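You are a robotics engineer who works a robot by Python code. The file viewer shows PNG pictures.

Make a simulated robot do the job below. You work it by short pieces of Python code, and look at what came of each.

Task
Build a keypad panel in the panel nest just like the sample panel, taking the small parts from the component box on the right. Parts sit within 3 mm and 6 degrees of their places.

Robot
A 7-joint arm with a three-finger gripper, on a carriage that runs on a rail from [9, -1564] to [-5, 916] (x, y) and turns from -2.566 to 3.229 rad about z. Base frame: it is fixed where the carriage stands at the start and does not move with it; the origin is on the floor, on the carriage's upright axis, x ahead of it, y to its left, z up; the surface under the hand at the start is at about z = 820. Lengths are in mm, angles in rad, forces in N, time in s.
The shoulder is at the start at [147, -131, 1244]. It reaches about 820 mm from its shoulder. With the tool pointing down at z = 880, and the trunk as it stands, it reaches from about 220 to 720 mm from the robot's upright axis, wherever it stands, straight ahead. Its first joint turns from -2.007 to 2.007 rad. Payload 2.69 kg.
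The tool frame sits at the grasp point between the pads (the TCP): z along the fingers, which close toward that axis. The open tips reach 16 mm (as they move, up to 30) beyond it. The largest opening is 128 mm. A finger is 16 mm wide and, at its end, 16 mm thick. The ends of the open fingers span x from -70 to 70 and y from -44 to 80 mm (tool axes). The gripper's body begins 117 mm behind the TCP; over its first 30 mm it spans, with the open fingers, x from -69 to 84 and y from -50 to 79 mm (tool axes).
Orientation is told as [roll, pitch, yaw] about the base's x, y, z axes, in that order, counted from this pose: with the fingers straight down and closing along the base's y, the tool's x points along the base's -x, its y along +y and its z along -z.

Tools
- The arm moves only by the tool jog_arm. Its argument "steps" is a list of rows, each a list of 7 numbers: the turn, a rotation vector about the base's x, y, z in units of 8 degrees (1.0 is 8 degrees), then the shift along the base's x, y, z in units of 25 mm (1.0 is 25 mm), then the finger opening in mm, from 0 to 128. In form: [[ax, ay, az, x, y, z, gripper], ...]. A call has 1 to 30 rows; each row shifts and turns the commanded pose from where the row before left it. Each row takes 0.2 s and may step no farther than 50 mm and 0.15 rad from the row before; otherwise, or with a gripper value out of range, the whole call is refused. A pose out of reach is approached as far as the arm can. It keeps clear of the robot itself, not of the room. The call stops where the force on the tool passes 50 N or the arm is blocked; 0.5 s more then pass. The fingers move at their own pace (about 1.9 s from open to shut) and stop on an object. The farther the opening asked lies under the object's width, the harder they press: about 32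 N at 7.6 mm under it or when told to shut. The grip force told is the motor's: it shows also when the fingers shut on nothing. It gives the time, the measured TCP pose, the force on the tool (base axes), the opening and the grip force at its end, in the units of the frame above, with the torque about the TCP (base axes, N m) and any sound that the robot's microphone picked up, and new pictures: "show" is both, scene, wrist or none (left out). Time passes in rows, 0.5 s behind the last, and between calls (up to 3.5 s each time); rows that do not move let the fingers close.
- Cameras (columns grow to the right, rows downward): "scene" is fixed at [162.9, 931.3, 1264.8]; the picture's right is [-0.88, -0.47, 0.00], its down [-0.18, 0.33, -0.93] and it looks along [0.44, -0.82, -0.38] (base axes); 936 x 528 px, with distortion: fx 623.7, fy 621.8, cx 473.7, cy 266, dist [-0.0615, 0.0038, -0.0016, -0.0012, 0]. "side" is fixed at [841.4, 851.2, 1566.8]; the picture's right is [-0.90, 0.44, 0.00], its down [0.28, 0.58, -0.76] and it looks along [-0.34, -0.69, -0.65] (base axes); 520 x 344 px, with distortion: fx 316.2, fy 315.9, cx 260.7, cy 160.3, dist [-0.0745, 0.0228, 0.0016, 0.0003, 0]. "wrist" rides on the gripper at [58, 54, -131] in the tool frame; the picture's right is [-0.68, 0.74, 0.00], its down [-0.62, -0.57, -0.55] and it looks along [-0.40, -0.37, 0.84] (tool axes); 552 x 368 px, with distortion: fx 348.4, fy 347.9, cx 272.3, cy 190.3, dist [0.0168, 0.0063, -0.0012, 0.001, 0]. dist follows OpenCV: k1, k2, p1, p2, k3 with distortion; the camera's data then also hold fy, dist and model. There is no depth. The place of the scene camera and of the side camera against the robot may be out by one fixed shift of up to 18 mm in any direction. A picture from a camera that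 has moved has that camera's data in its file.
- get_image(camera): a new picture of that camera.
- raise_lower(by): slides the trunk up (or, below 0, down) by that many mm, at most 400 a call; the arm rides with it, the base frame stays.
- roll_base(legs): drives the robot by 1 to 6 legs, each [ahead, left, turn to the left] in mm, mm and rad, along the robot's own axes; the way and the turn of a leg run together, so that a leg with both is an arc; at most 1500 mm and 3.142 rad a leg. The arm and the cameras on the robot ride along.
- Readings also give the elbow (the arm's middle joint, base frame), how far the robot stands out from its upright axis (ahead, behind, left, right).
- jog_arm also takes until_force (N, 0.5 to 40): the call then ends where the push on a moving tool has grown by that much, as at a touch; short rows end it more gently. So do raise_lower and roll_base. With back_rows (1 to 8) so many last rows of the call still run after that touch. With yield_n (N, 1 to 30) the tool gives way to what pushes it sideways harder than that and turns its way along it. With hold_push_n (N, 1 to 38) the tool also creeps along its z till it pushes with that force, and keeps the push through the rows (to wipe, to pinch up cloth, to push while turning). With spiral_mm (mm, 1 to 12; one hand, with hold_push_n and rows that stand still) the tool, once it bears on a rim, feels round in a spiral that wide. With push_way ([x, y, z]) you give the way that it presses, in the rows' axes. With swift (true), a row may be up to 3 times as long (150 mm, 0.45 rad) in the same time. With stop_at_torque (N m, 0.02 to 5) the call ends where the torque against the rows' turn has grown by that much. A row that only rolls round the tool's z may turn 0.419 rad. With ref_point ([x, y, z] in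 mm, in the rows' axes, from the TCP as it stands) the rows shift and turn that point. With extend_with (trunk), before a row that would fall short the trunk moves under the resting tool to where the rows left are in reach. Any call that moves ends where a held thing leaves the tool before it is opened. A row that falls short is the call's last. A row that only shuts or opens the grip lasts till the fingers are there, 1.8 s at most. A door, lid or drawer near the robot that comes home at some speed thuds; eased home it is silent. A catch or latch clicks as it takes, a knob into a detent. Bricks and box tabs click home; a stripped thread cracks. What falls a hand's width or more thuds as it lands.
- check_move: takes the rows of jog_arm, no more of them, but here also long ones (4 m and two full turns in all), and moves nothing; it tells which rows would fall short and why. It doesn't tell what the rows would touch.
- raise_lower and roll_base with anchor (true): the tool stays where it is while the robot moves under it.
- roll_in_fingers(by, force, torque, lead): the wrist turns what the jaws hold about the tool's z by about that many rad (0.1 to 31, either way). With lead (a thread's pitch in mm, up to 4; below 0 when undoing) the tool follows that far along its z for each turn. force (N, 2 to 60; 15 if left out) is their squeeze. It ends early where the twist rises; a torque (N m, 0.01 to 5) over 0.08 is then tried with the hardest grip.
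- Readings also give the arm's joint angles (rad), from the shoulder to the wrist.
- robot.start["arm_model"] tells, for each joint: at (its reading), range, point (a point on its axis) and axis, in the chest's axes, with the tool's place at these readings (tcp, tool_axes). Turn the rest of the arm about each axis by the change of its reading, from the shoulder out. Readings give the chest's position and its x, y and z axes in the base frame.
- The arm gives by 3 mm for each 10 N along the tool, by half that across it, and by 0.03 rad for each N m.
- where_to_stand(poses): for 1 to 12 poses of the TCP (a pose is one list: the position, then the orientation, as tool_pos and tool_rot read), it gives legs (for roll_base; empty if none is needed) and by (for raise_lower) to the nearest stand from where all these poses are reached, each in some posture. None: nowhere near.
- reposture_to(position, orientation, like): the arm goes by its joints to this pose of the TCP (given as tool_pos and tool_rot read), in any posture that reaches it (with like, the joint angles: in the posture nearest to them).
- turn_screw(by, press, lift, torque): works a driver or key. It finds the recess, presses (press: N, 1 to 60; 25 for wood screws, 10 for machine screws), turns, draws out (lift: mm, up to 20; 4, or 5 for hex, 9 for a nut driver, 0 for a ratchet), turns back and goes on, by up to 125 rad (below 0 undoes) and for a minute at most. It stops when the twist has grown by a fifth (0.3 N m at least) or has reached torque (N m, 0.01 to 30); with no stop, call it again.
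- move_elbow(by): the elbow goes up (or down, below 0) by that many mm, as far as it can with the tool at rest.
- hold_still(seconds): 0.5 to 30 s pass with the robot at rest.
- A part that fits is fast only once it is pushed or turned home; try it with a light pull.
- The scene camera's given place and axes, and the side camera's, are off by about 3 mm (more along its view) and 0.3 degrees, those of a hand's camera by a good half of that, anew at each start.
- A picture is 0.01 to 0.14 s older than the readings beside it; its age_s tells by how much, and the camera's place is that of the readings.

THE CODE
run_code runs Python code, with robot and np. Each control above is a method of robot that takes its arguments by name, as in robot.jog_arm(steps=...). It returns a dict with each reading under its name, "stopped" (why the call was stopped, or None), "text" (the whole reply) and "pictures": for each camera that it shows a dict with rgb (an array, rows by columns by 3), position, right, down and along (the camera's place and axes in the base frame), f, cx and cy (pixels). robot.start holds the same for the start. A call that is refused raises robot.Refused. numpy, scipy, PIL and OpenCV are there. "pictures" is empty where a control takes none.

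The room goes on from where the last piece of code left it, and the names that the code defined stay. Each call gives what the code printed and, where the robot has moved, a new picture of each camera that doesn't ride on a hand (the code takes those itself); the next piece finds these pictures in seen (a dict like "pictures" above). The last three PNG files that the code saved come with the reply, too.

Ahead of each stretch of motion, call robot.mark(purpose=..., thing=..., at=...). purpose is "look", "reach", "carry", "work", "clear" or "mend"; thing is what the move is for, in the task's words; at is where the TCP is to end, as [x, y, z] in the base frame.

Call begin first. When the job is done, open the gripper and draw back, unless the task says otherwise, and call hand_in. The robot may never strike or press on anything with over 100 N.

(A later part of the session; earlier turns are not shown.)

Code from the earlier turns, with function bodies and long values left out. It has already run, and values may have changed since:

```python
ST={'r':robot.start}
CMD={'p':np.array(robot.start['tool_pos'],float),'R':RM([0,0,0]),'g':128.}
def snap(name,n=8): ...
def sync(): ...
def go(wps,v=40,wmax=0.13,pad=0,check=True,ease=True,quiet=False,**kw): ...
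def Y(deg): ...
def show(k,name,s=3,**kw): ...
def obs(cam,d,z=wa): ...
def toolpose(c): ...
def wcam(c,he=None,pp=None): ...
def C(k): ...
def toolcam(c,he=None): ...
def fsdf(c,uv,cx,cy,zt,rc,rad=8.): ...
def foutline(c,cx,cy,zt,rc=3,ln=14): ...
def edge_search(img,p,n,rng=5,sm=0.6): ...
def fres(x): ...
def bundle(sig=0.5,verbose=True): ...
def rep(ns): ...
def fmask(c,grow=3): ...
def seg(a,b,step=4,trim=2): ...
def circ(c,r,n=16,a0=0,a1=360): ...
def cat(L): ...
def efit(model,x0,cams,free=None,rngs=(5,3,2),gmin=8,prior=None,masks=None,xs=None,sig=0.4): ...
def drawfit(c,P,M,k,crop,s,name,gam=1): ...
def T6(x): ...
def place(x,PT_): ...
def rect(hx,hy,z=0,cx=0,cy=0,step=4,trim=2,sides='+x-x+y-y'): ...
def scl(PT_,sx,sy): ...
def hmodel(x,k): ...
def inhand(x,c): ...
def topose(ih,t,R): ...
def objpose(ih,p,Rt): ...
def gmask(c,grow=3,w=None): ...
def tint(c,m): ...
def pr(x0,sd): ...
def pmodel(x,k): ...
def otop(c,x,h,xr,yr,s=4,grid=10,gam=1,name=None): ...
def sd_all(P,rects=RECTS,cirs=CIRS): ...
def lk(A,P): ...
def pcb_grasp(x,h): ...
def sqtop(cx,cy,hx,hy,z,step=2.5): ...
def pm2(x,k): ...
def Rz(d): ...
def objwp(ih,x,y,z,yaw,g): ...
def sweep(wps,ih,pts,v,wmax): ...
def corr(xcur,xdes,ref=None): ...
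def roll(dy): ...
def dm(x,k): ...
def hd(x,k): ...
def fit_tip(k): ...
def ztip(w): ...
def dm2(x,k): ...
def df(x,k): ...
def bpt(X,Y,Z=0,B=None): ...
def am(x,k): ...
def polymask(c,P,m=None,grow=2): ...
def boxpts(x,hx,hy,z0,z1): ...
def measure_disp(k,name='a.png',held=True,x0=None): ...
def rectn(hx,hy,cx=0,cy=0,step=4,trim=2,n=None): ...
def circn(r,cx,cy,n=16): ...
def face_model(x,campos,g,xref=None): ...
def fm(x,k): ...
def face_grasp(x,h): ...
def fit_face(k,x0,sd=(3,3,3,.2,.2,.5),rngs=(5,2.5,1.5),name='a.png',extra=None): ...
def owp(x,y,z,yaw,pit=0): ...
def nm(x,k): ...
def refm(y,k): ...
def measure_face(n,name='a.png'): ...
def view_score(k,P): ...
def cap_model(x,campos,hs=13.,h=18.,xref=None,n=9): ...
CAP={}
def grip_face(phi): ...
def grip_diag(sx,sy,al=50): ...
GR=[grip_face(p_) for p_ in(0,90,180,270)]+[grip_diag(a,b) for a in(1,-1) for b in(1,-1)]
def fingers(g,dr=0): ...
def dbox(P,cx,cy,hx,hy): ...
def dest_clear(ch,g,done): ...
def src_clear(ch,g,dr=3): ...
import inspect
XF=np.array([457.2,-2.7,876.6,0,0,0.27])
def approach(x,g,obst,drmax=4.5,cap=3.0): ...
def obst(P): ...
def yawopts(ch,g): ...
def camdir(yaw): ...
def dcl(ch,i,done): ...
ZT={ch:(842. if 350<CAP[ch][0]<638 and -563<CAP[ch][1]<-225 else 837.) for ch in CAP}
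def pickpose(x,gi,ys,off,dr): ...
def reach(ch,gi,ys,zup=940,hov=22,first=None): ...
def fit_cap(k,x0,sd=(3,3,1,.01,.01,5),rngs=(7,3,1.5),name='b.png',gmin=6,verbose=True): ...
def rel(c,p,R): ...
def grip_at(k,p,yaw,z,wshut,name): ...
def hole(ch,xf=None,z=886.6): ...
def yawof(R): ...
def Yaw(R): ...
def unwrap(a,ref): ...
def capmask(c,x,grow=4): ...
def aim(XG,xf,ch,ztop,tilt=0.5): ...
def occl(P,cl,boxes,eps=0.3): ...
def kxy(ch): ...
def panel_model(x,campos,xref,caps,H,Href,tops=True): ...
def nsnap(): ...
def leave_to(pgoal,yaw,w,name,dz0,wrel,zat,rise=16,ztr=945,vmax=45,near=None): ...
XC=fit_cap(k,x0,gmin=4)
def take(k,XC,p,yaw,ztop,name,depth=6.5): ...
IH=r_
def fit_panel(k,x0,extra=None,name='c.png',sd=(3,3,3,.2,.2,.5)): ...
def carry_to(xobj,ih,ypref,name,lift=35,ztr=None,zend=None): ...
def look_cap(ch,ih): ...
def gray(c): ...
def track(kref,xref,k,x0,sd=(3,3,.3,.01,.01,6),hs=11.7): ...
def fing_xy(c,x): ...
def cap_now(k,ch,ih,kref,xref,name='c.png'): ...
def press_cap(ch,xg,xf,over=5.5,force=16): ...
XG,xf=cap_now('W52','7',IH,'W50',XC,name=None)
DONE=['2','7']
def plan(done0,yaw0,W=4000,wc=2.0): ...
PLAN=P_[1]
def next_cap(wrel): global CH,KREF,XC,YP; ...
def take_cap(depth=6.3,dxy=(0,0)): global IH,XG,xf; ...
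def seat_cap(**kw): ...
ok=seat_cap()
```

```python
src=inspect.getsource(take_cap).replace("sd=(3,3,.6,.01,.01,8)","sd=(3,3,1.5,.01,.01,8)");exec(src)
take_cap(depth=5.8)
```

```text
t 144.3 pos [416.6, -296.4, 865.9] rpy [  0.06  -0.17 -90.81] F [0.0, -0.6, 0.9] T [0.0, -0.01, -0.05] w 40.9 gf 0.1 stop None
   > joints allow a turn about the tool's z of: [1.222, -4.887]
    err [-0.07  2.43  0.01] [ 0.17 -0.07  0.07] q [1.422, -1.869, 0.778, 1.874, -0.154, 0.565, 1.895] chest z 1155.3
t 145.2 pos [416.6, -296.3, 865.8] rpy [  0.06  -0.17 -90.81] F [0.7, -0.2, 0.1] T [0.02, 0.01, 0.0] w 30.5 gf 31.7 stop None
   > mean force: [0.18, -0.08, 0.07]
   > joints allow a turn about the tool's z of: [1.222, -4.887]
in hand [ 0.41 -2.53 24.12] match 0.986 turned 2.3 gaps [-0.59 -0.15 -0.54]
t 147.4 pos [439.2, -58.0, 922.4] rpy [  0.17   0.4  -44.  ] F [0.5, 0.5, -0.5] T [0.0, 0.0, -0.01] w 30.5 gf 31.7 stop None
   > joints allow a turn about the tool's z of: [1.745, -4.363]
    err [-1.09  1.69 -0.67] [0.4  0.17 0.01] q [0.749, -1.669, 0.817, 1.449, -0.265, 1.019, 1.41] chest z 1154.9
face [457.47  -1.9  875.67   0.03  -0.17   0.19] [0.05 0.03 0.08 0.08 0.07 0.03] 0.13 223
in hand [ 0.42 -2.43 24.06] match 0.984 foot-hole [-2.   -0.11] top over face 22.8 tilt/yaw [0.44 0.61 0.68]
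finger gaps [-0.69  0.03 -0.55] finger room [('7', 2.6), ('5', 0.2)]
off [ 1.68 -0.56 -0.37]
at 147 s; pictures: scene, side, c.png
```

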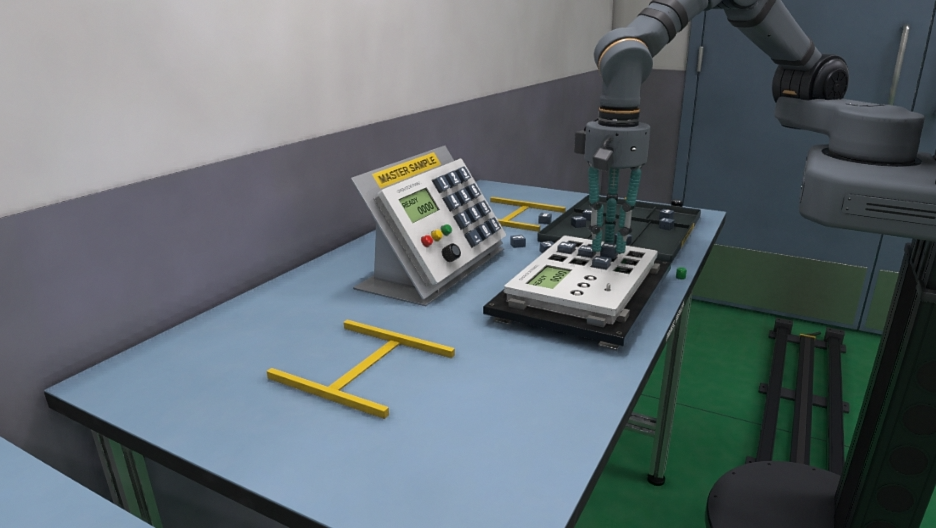

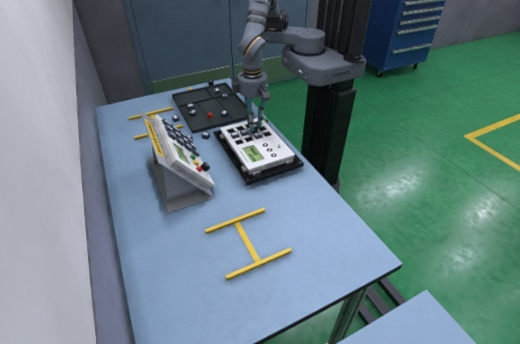

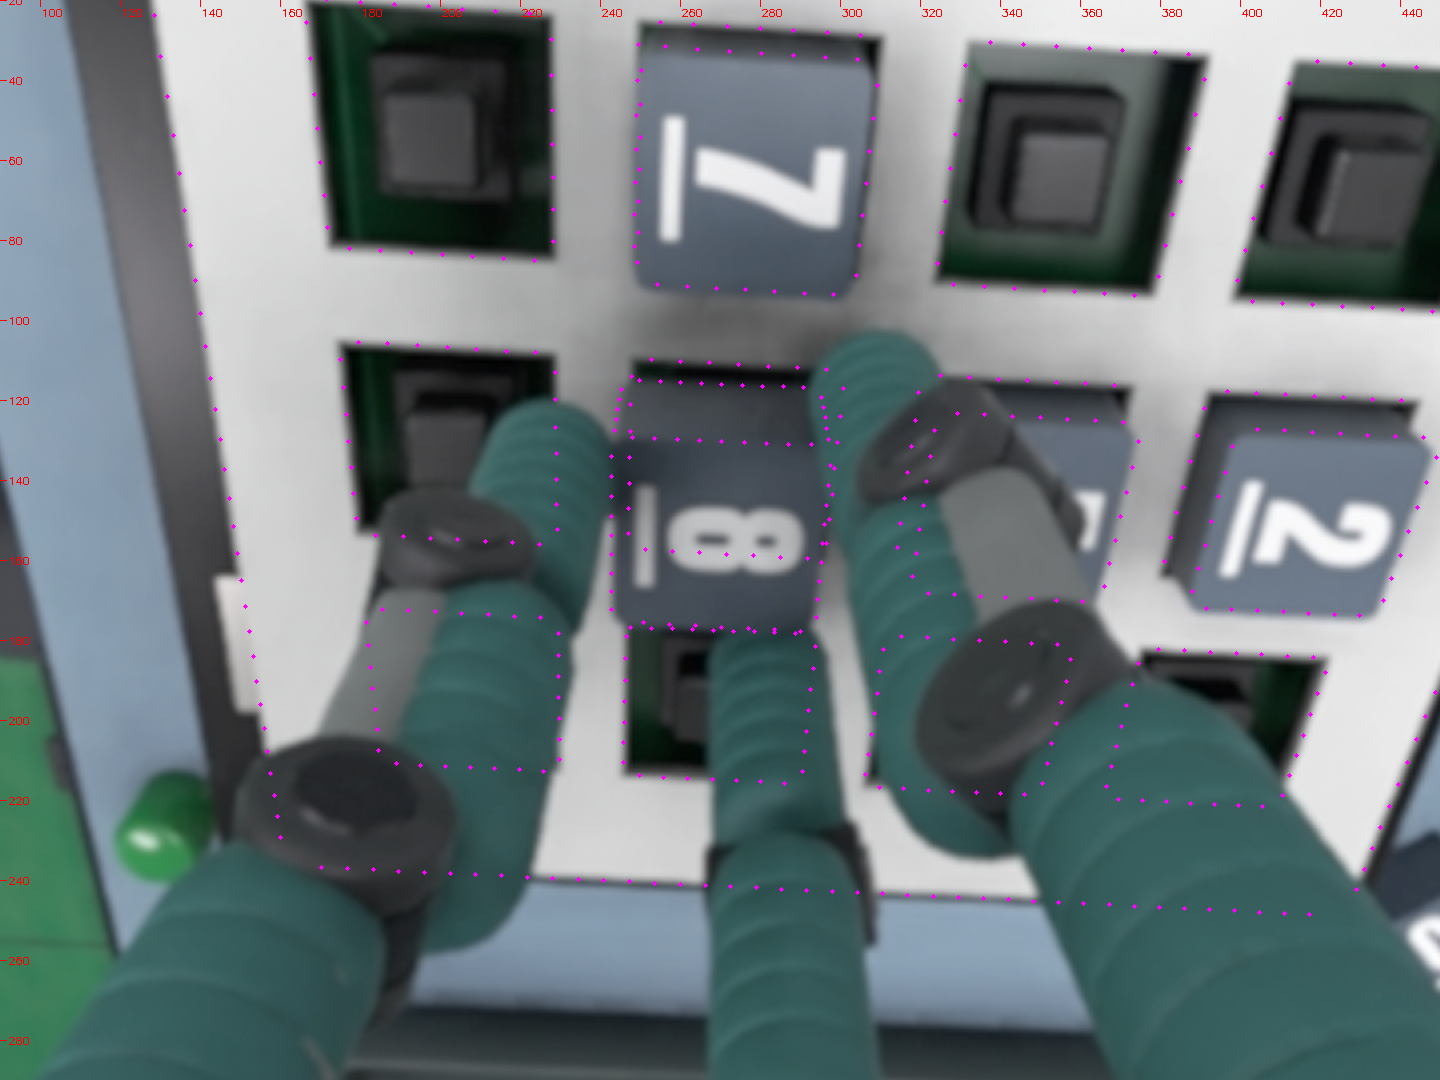

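```python
def aim(XG,xf,ch,ztop,tilt=1.0):
    h=hole(ch,xf,ztop+xf[2]-876.6);xd=h.copy();xd[3:5]=xf[3:5]+(XG[3:5]-xf[3:5])*(1-tilt)
    b=ST.get('bias',(0,0,0));xd[:2]+=b[:2];xd[5]+=b[2]
    return corr(XG,xd)
ST['bias']=(-0.25,0.1,0.6)
ok=seat_cap();print(ok);ST['bias']=(0,0,0)
```

```text
t 149.0 pos [440.4, -59.2, 911.6] rpy [  0.29  -0.46 -44.  ] F [-1.0, -0.7, 12.8] T [-0.13, 0.24, 0.06] w 30.5 gf 31.7 stop None
   > joints allow a turn about the tool's z of: [1.571, -4.363]
   > heard: snap
face [457.45  -2.76 876.19  -0.02  -0.18   0.27] [0.04 0.03 0.07 0.07 0.06 0.03] 0.11 221
in hand [ 0.4  -2.44 24.02] match 0.985 foot-hole [ 0.05 -0.81] top over face 10.9 tilt/yaw [ 0.05 -0.1   0.69]
finger gaps [-0.68  0.01 -0.55] finger room [('7', 2.6), ('5', 0.2)]
True
at 149 s; pictures: scene, side, c.png
```

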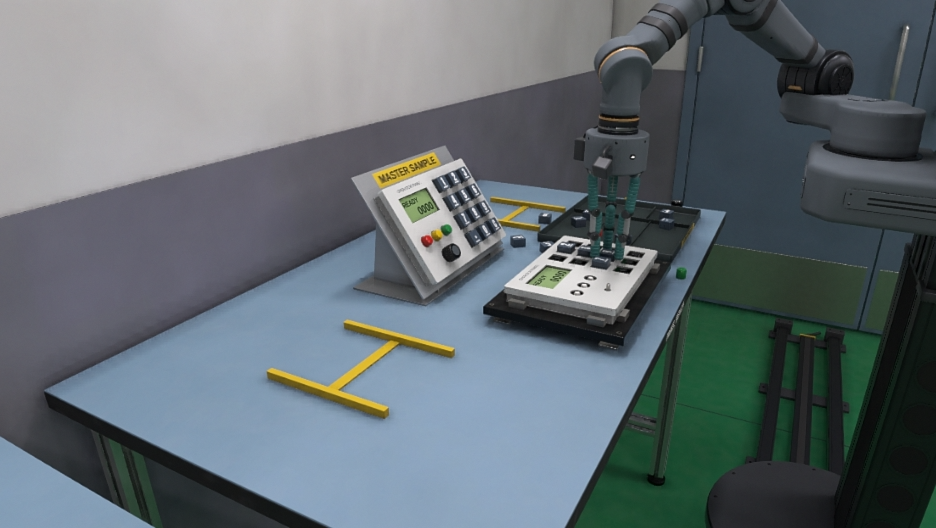

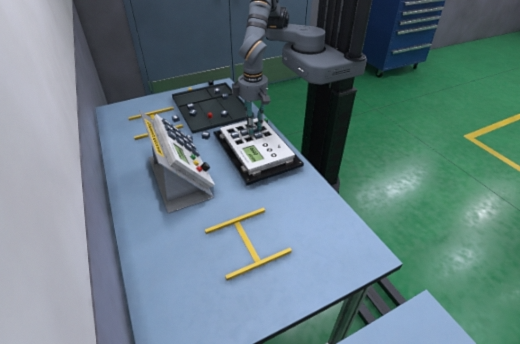

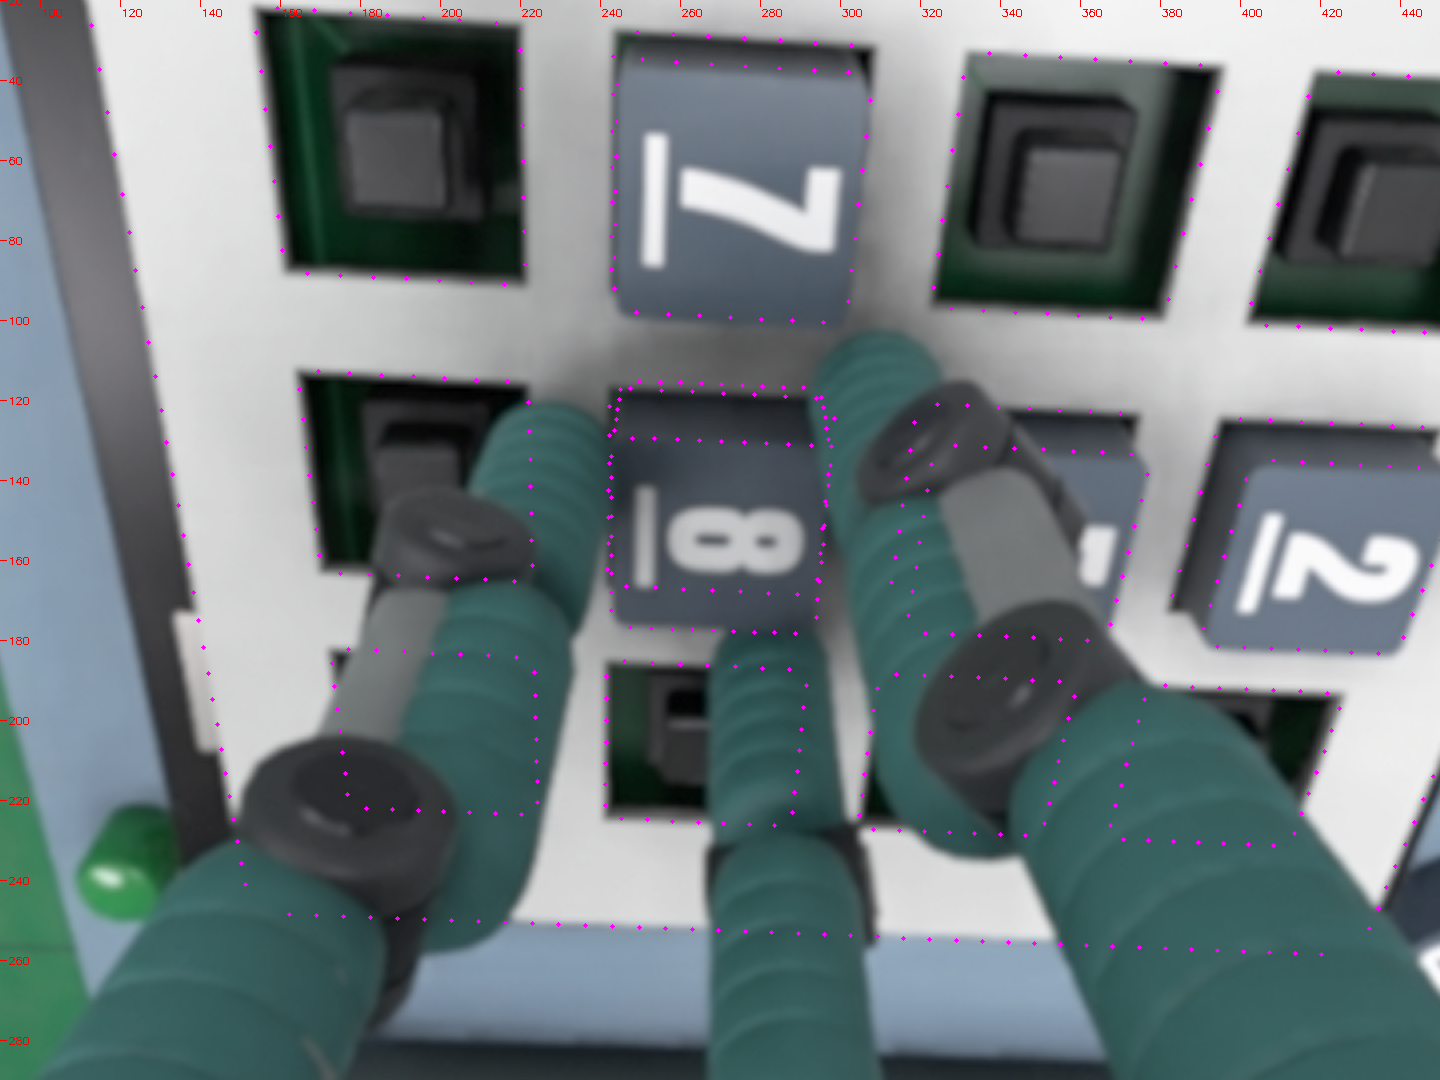

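```python
next_cap(34.5)
```

```text
t 150.1 pos [442.7, -59.0, 910.6] rpy [  0.    -0.86 -43.95] F [-0.4, 0.4, 1.1] T [-0.01, 0.05, -0.01] w 34.5 gf 0.0 stop None
   > mean force: [-0.03, -0.03, 0.14]
   > joints allow a turn about the tool's z of: [1.571, -4.363]
t 152.8 pos [585.4, -420.1, 894.8] rpy [  0.17   0.17 -86.06] F [0.1, -0.7, 0.2] T [0.0, 0.02, 0.02] w 40.9 gf 0.0 stop None
   > joints allow a turn about the tool's z of: [1.745, -4.189]
    err [-1.05 -3.14  0.97] [ 0.18 -0.16 -0.22] q [1.141, -1.187, 0.962, 1.283, -0.276, 1.045, 1.264] chest z 1158.6
cap [ 587.26 -415.6   841.32    0.     -0.   -175.97] sd [0.13 0.15 0.51 0.01 0.01 0.35] med 0.11 n 59
moved [-0.47  0.58 -0.68  0.   -0.   -0.14]
at 153 s; pictures: scene, side, a.png, b.png
```

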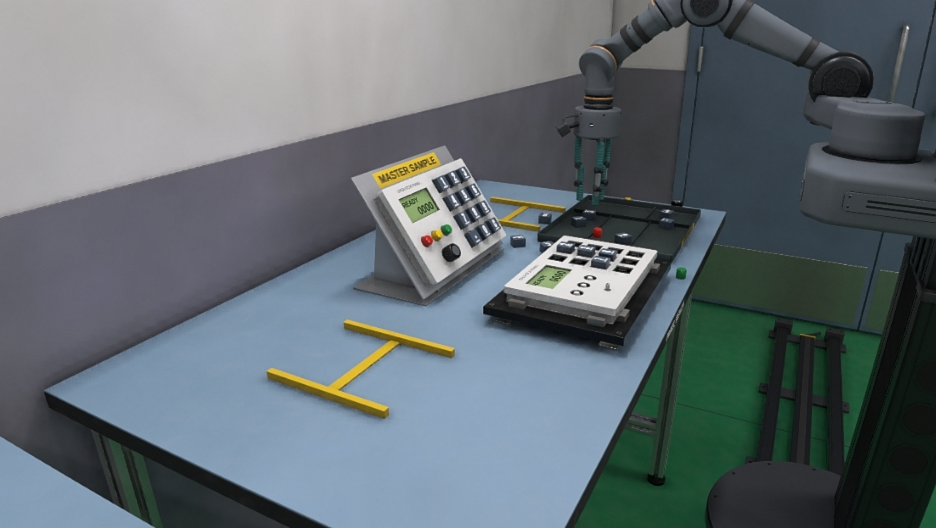

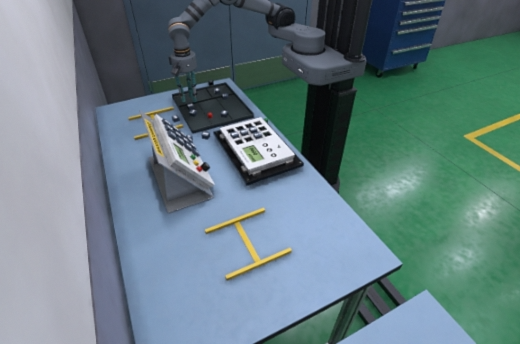

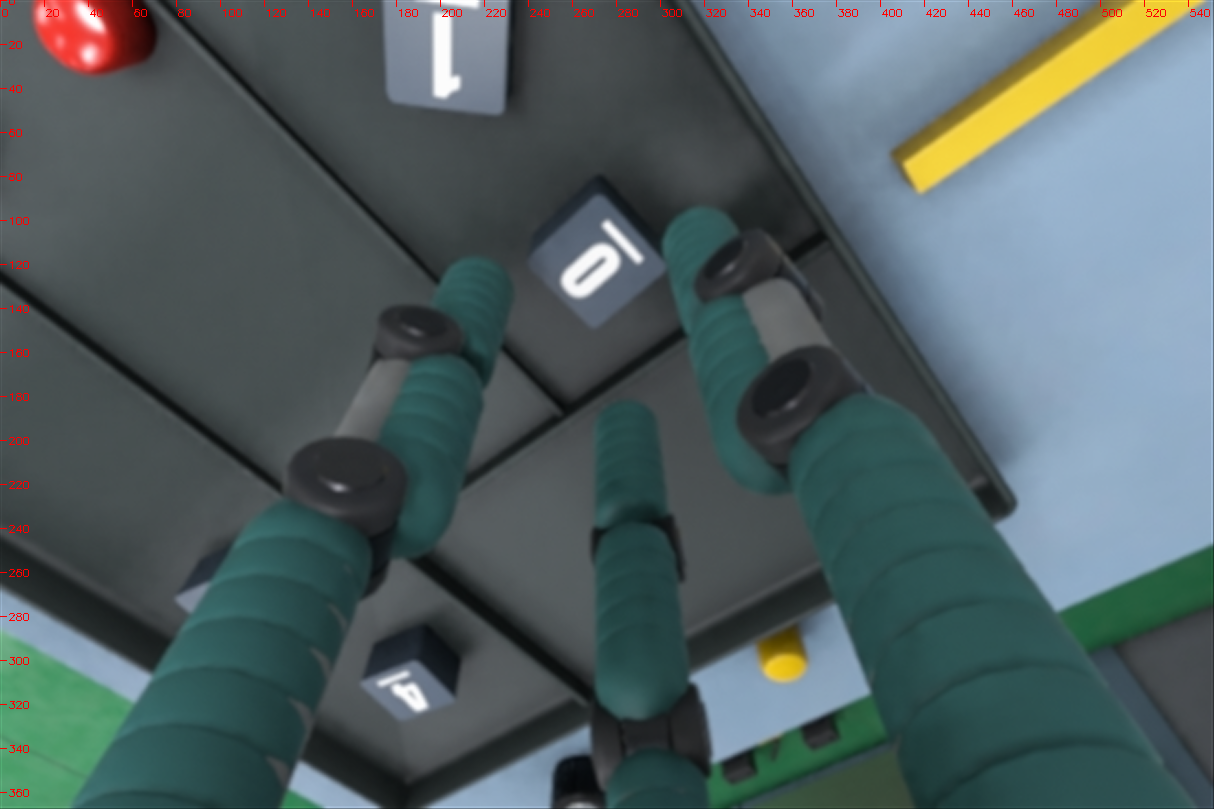

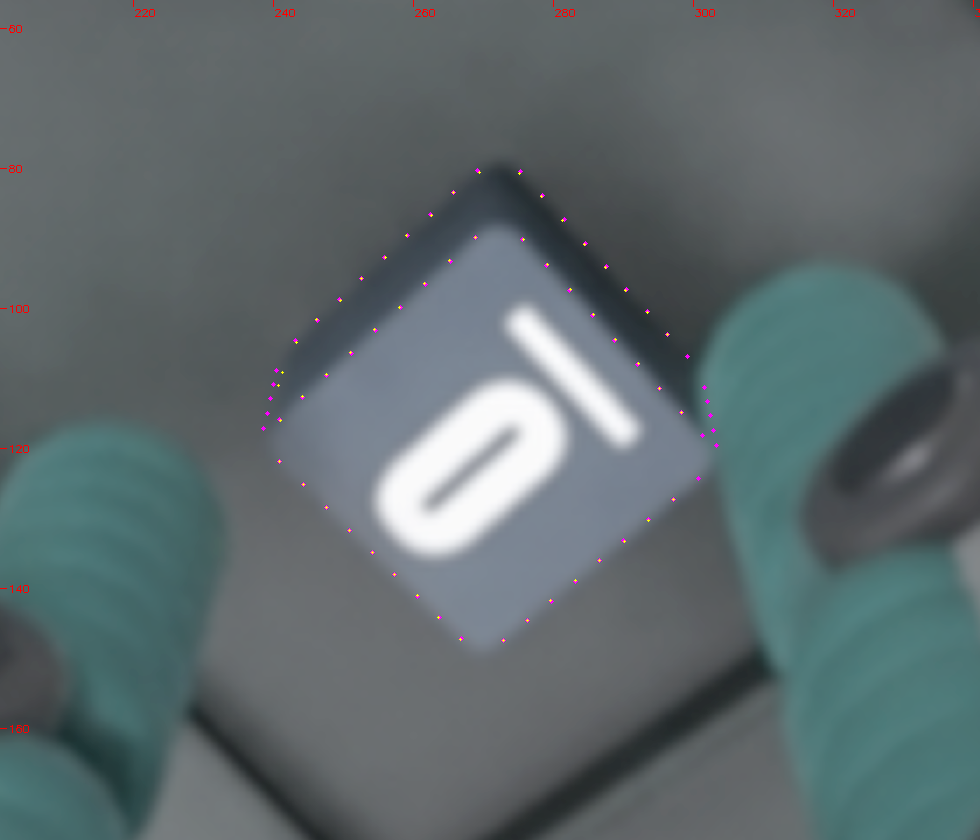

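```python
take_cap(depth=6.0)
```

```text
t 154.4 pos [585.2, -414.3, 865.6] rpy [  0.06   0.11 -85.54] F [-0.1, -1.1, 0.0] T [-0.01, -0.02, 0.01] w 40.9 gf 0.0 stop None
   > joints allow a turn about the tool's z of: [1.745, -4.189]
    err [-0.42 -1.79  1.25] [ 0.31 -0.16  0.14] q [1.145, -1.206, 1.028, 1.288, -0.253, 0.963, 1.297] chest z 1158.6
t 155.3 pos [585.2, -414.3, 865.6] rpy [  0.06   0.11 -85.54] F [-0.3, -0.1, -0.2] T [0.03, -0.01, -0.01] w 31.7 gf 32.3 stop None
   > mean force: [-0.36, 0.1, -0.07]
   > joints allow a turn about the tool's z of: [1.745, -4.189]
in hand [-0.54  2.45 24.43] match 0.958 turned -4.8 gaps [ 0.26  0.33 -0.46]
t 160.7 pos [405.2, -61.2, 924.2] rpy [ 0.    0.11 95.28] F [0.0, 0.7, -0.6] T [0.02, 0.02, 0.03] w 31.1 gf 31.5 stop None
   > joints allow a turn about the tool's z of: [4.014, -2.094]
    err [ 0.51 -0.01  0.14] [-0.11 -0.01 -0.21] q [0.7, -1.688, 0.737, 1.634, -0.239, 0.902, -0.913] chest z 1157.2
face [456.85  -3.18 876.44   0.09  -0.1    0.33] [0.08 0.04 0.11 0.04 0.07 0.03] 0.14 258
in hand [-0.47  2.35 24.42] match 0.945 foot-hole [ 1.44 -0.56] top over face 23.2 tilt/yaw [-0.14  0.05 -0.28]
finger gaps [ 0.07  0.12 -0.86] finger room [('8', 3.1)]
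off [ 0.32 -0.03 -0.16]
at 161 s; pictures: scene, side, c.png
```

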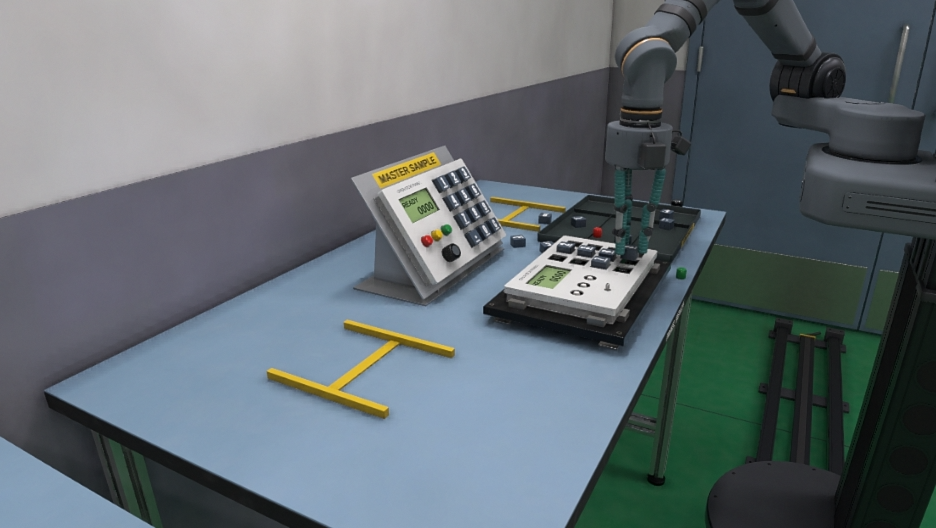

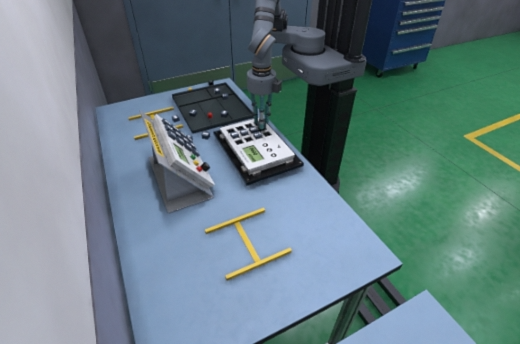

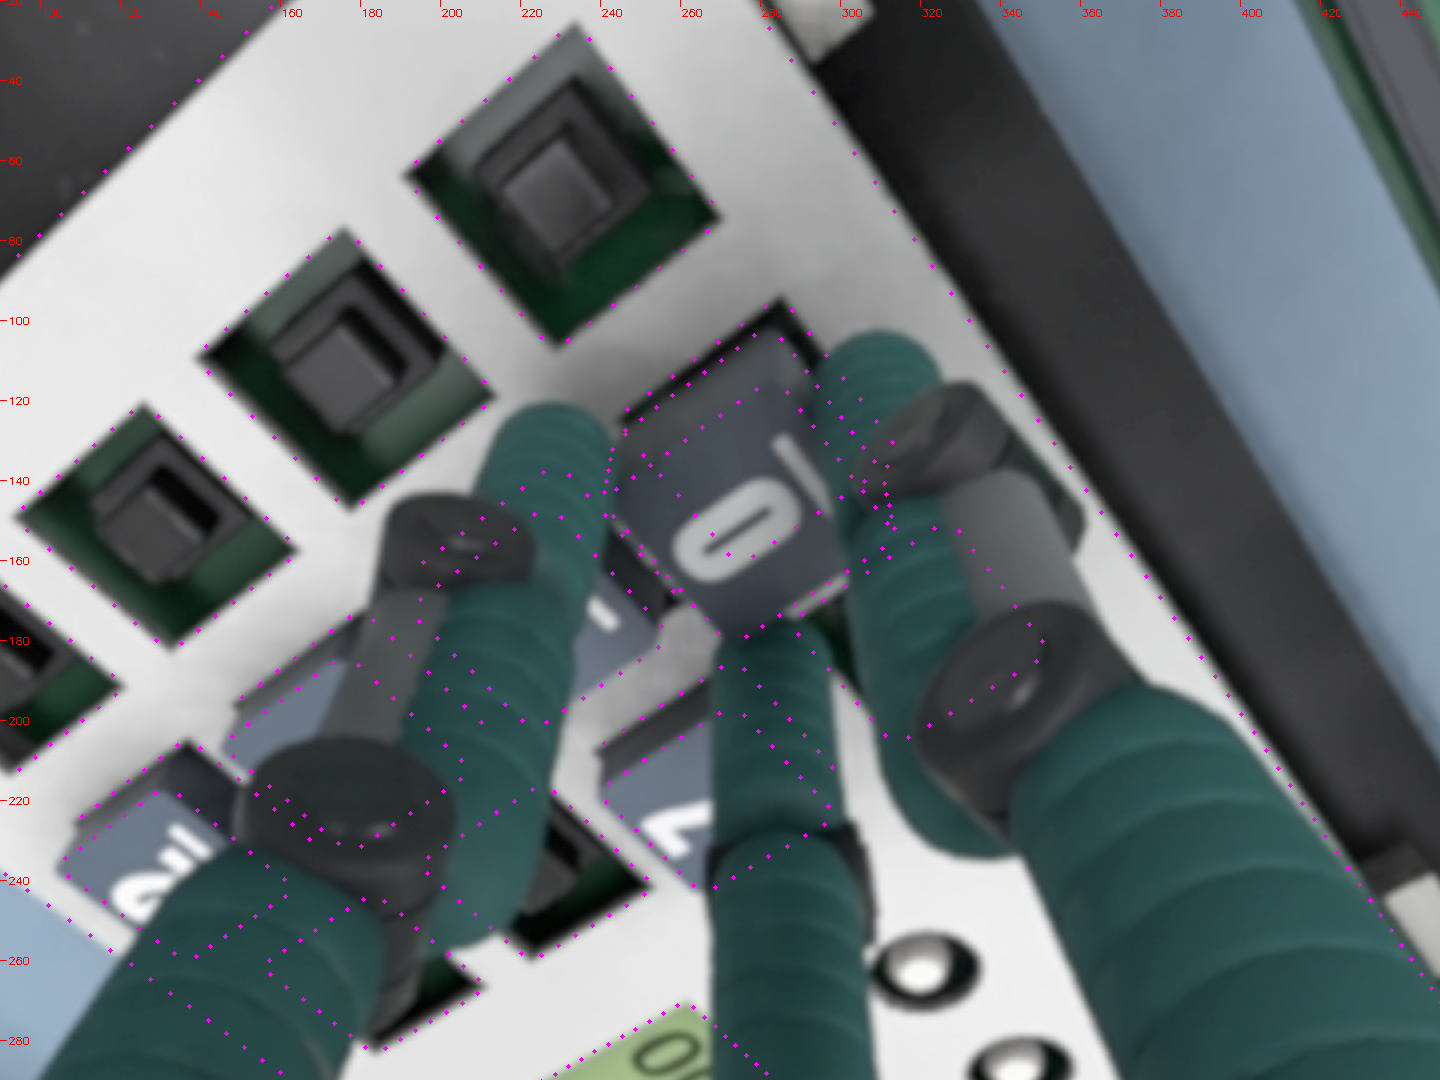

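```python
ok=seat_cap();print(ok)
if ok: next_cap(35.5)
```

```text
t 162.3 pos [403.9, -61.9, 911.1] rpy [ 0.06  0.11 96.03] F [1.9, 0.8, 13.8] T [-0.15, 0.18, 0.12] w 31.1 gf 31.7 stop None
   > joints allow a turn about the tool's z of: [4.014, -2.094]
   > heard: snap
face [458.31  -3.18 877.07   0.09  -0.1    0.31] [0.08 0.04 0.1  0.04 0.06 0.03] 0.15 237
in hand [-0.39  2.31 24.39] match 0.941 foot-hole [-0.21 -0.27] top over face 9.5 tilt/yaw [-0.06  0.11 -0.24]
finger gaps [ 0.09  0.33 -1.01] finger room [('8', 2.9)]
True
t 163.4 pos [403.9, -62.6, 910.1] rpy [ 0.06  0.   96.03] F [-0.4, -0.2, 0.0] T [0.02, 0.02, 0.0] w 35.4 gf 0.1 stop None
   > mean force: [0.09, 0.72, 0.0]
   > joints allow a turn about the tool's z of: [4.014, -2.094]
t 166.3 pos [669.4, -358.6, 890.2] rpy [ 0.34  0.06 39.65] F [0.6, 0.2, 1.1] T [0.01, 0.02, 0.02] w 41.2 gf 0.1 stop None
   > joints allow a turn about the tool's z of: [4.014, -1.92]
    err [-0.82 -2.23  1.16] [ 0.23  0.26 -0.04] q [0.688, -0.768, 1.079, 1.019, -0.335, 1.229, -0.953] chest z 1150.5
cap [ 673.16 -355.56  836.76   -0.      0.    100.23] sd [0.23 0.07 0.54 0.01 0.01 0.38] med 0.2 n 63
moved [ 0.34  0.28 -0.24 -0.    0.    0.55]
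at 166 s; pictures: scene, side, c.png, a.png, b.png
```

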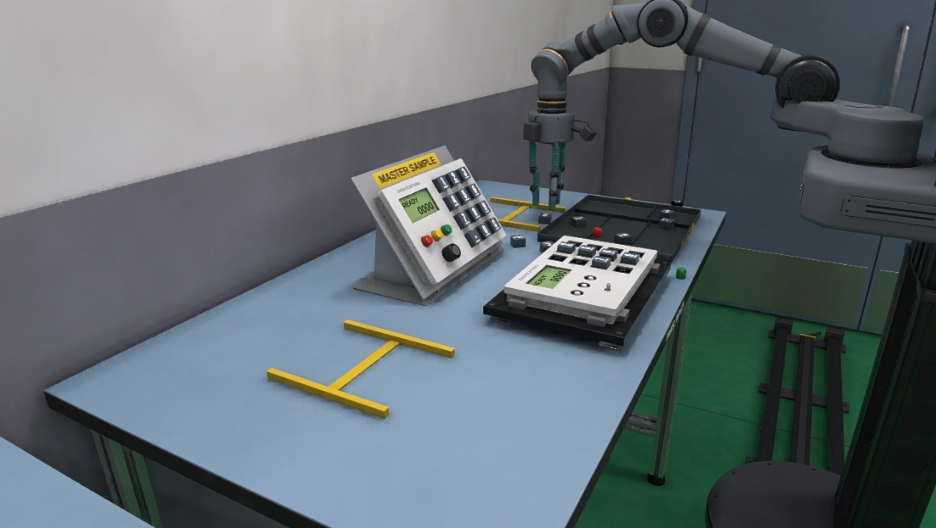

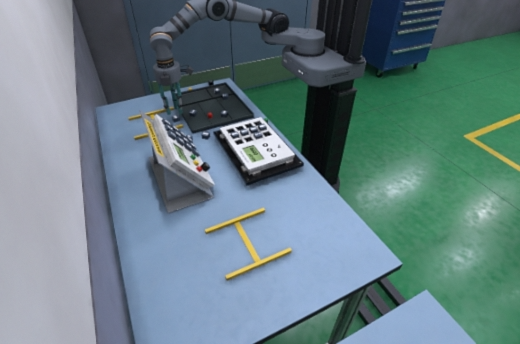

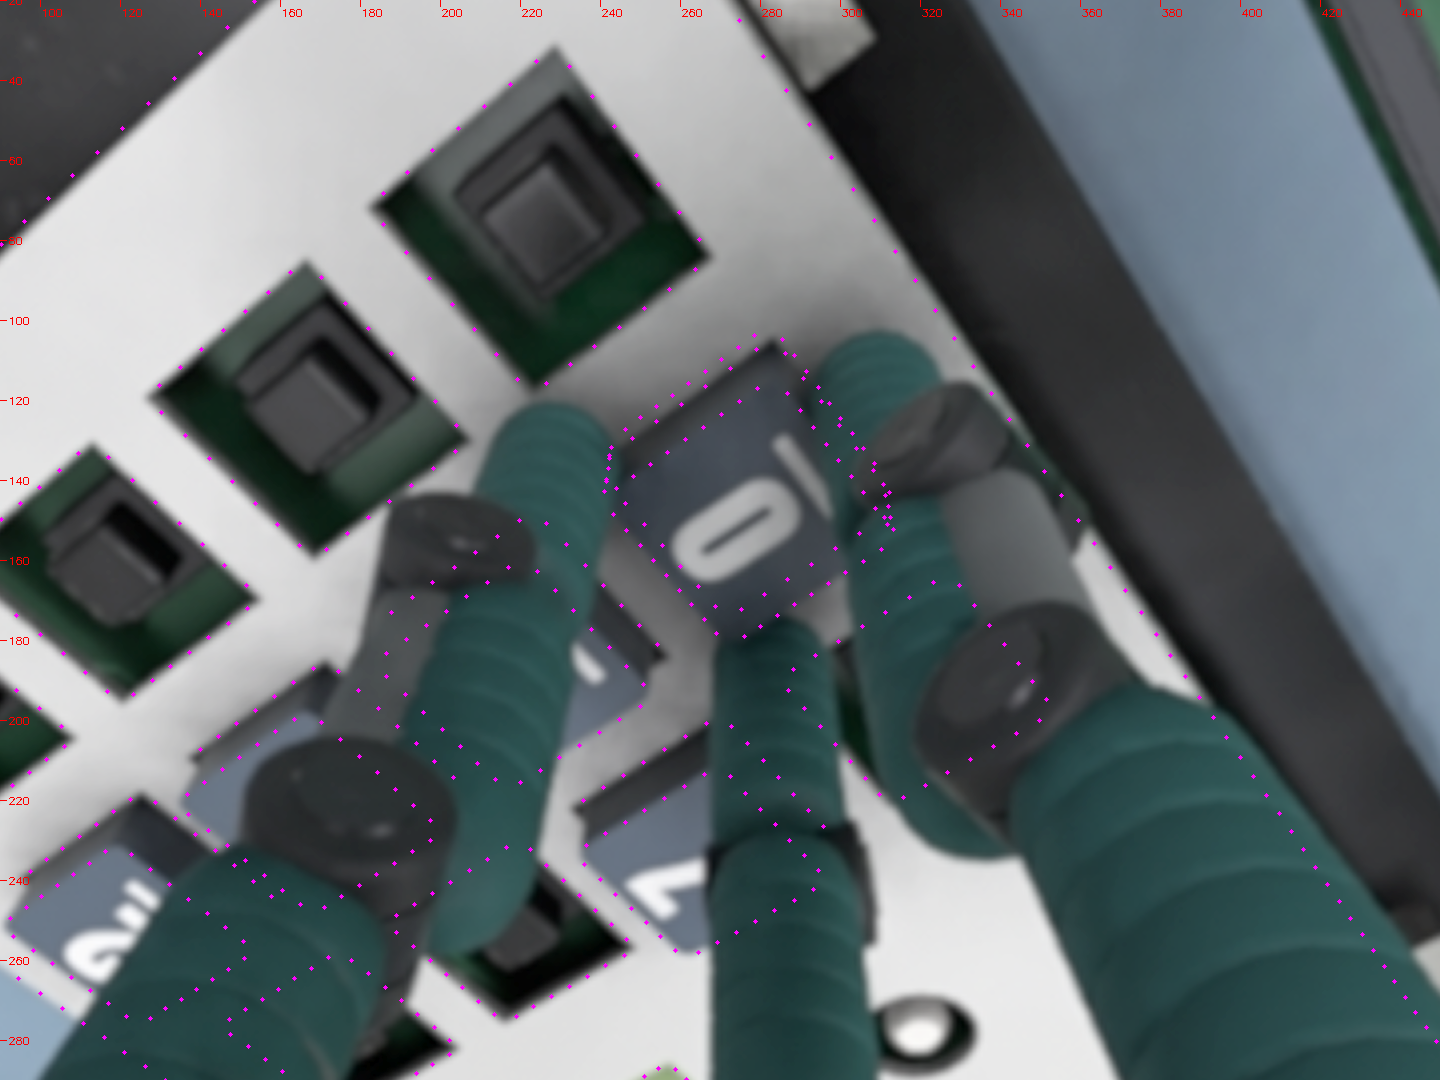

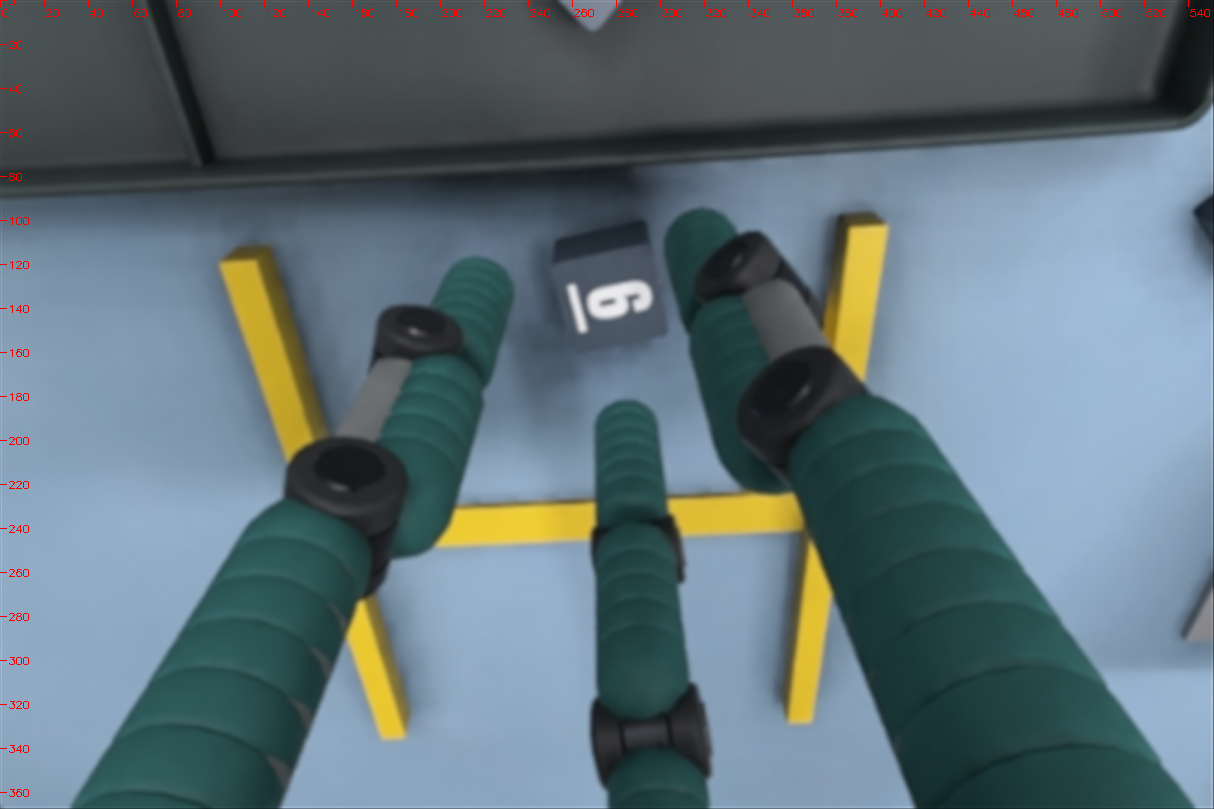

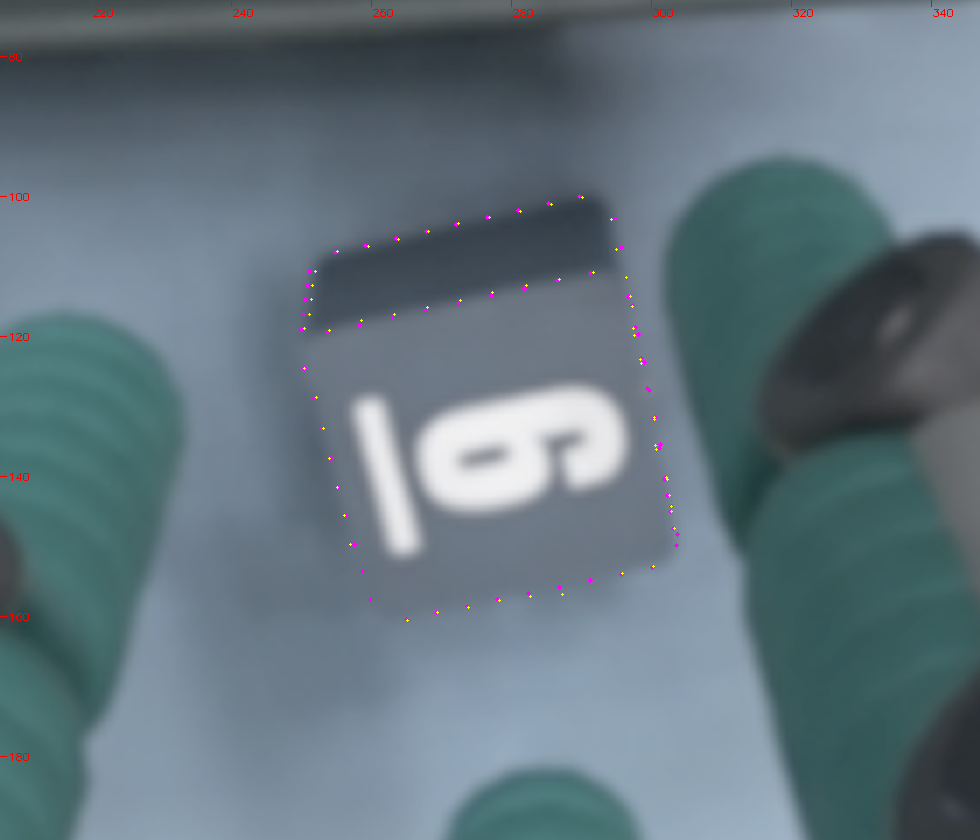

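```python
take_cap(depth=5.6)
```

```text
t 167.8 pos [671.6, -355.8, 861.3] rpy [-0.29  0.17 40.22] F [-0.5, 0.0, -1.1] T [0.01, 0.01, 0.01] w 41.2 gf 0.0 stop None
   > joints allow a turn about the tool's z of: [3.84, -1.92]
    err [-0.14 -1.39 -0.01] [-0.08  0.23 -0.09] q [0.684, -0.775, 1.136, 1.014, -0.323, 1.161, -0.925] chest z 1150.5
t 169.0 pos [671.6, -355.8, 861.4] rpy [-0.29  0.17 40.22] F [0.1, -0.4, 0.8] T [0.0, 0.03, -0.03] w 29.7 gf 28.8 stop None
   > mean force: [-0.02, -0.16, -0.02]
   > joints allow a turn about the tool's z of: [3.84, -1.92]
in hand [-1.43 -1.79 25.8 ] match 0.993 turned 2.8 gaps [ 0.27 -0.27 -2.54]
t 172.9 pos [478.7, -99.4, 924.9] rpy [  0.17   0.46 -62.62] F [0.1, -0.2, 0.6] T [-0.02, 0.03, 0.03] w 29.2 gf 28.8 stop None
   > joints allow a turn about the tool's z of: [1.396, -4.538]
    err [ 0.65 -1.47 -0.74] [ 0.49  0.06 -0.02] q [0.834, -1.625, 0.845, 1.389, -0.278, 1.056, 1.595] chest z 1157.5
face [459.    -3.2  876.17  -0.03   0.02   0.18] [0.06 0.03 0.14 0.09 0.07 0.03] 0.14 189
in hand [-1.37 -1.83 25.94] match 0.990 foot-hole [-0.25 -0.44] top over face 22.7 tilt/yaw [ 0.53 -0.32  0.24]
finger gaps [ 0.15 -0.48 -2.87] finger room [('5', 5.5)]
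off [0.89 0.86 0.37]
at 173 s; pictures: scene, side, c.png
```

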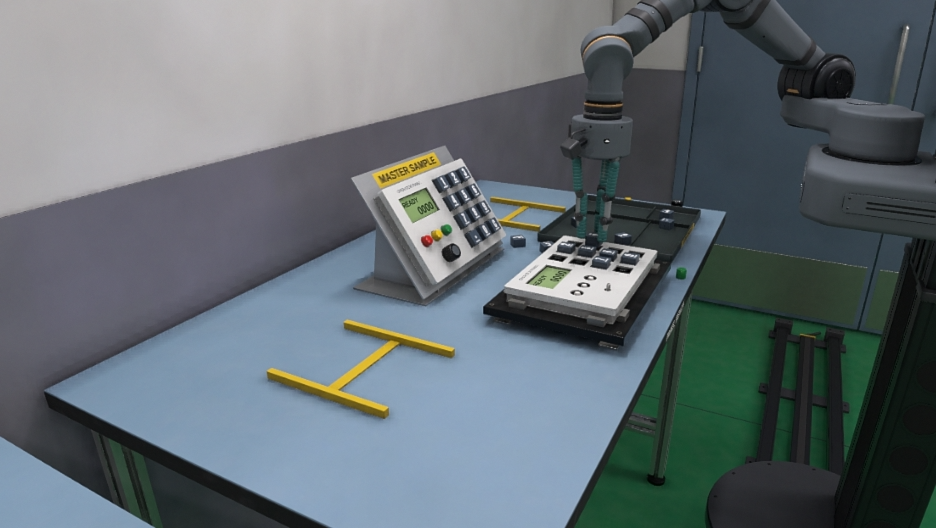

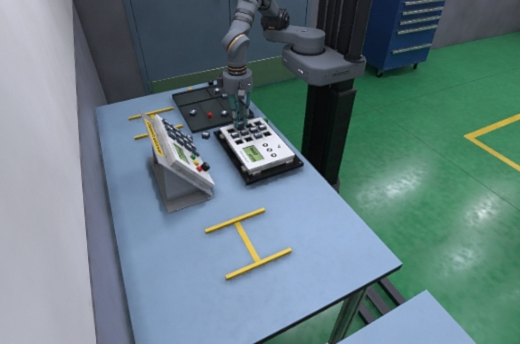

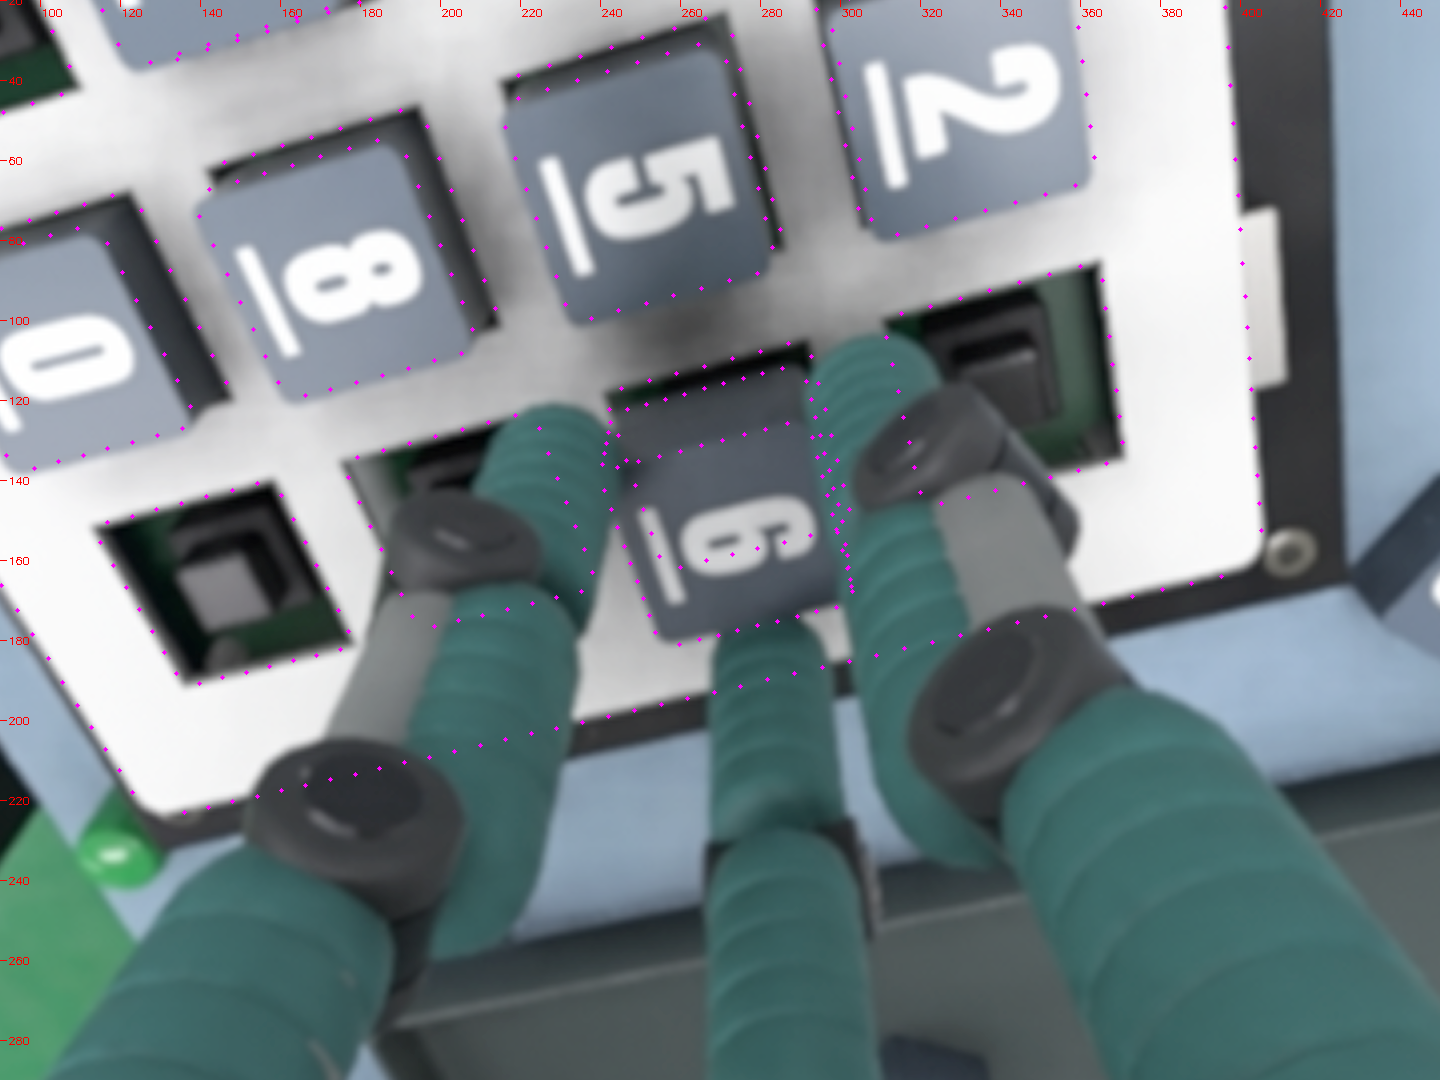

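```python
ok=seat_cap();print(ok)
if ok: next_cap(35.5)
```

```text
t 174.9 pos [480.3, -98.7, 916.7] rpy [ -0.34  -0.11 -62.8 ] F [0.2, 0.0, -0.5] T [0.03, 0.0, 0.0] w 29.2 gf 28.4 stop stopped in row 7: the force on the tool changed by as much as was asked; the commanded pose now lies on the row's line, as far along as the tool got
   > joints allow a turn about the tool's z of: [1.396, -4.538]
   > stopped in row 7: the force on the tool changed by as much as was asked; the commanded pose now lies on the row's line, as far along as the tool got
face [458.65  -2.91 876.42  -0.01  -0.03   0.2 ] [0.06 0.03 0.13 0.08 0.07 0.03] 0.14 186
in hand [-1.42 -1.93 25.86] match 0.990 foot-hole [ 0.54 -0.99] top over face 14.8 tilt/yaw [-0.2  -0.05  0.7 ]
finger gaps [ 0.35 -0.57 -3.  ] finger room [('5', 5.2)]
False
at 175 s; pictures: scene, side, c.png
```

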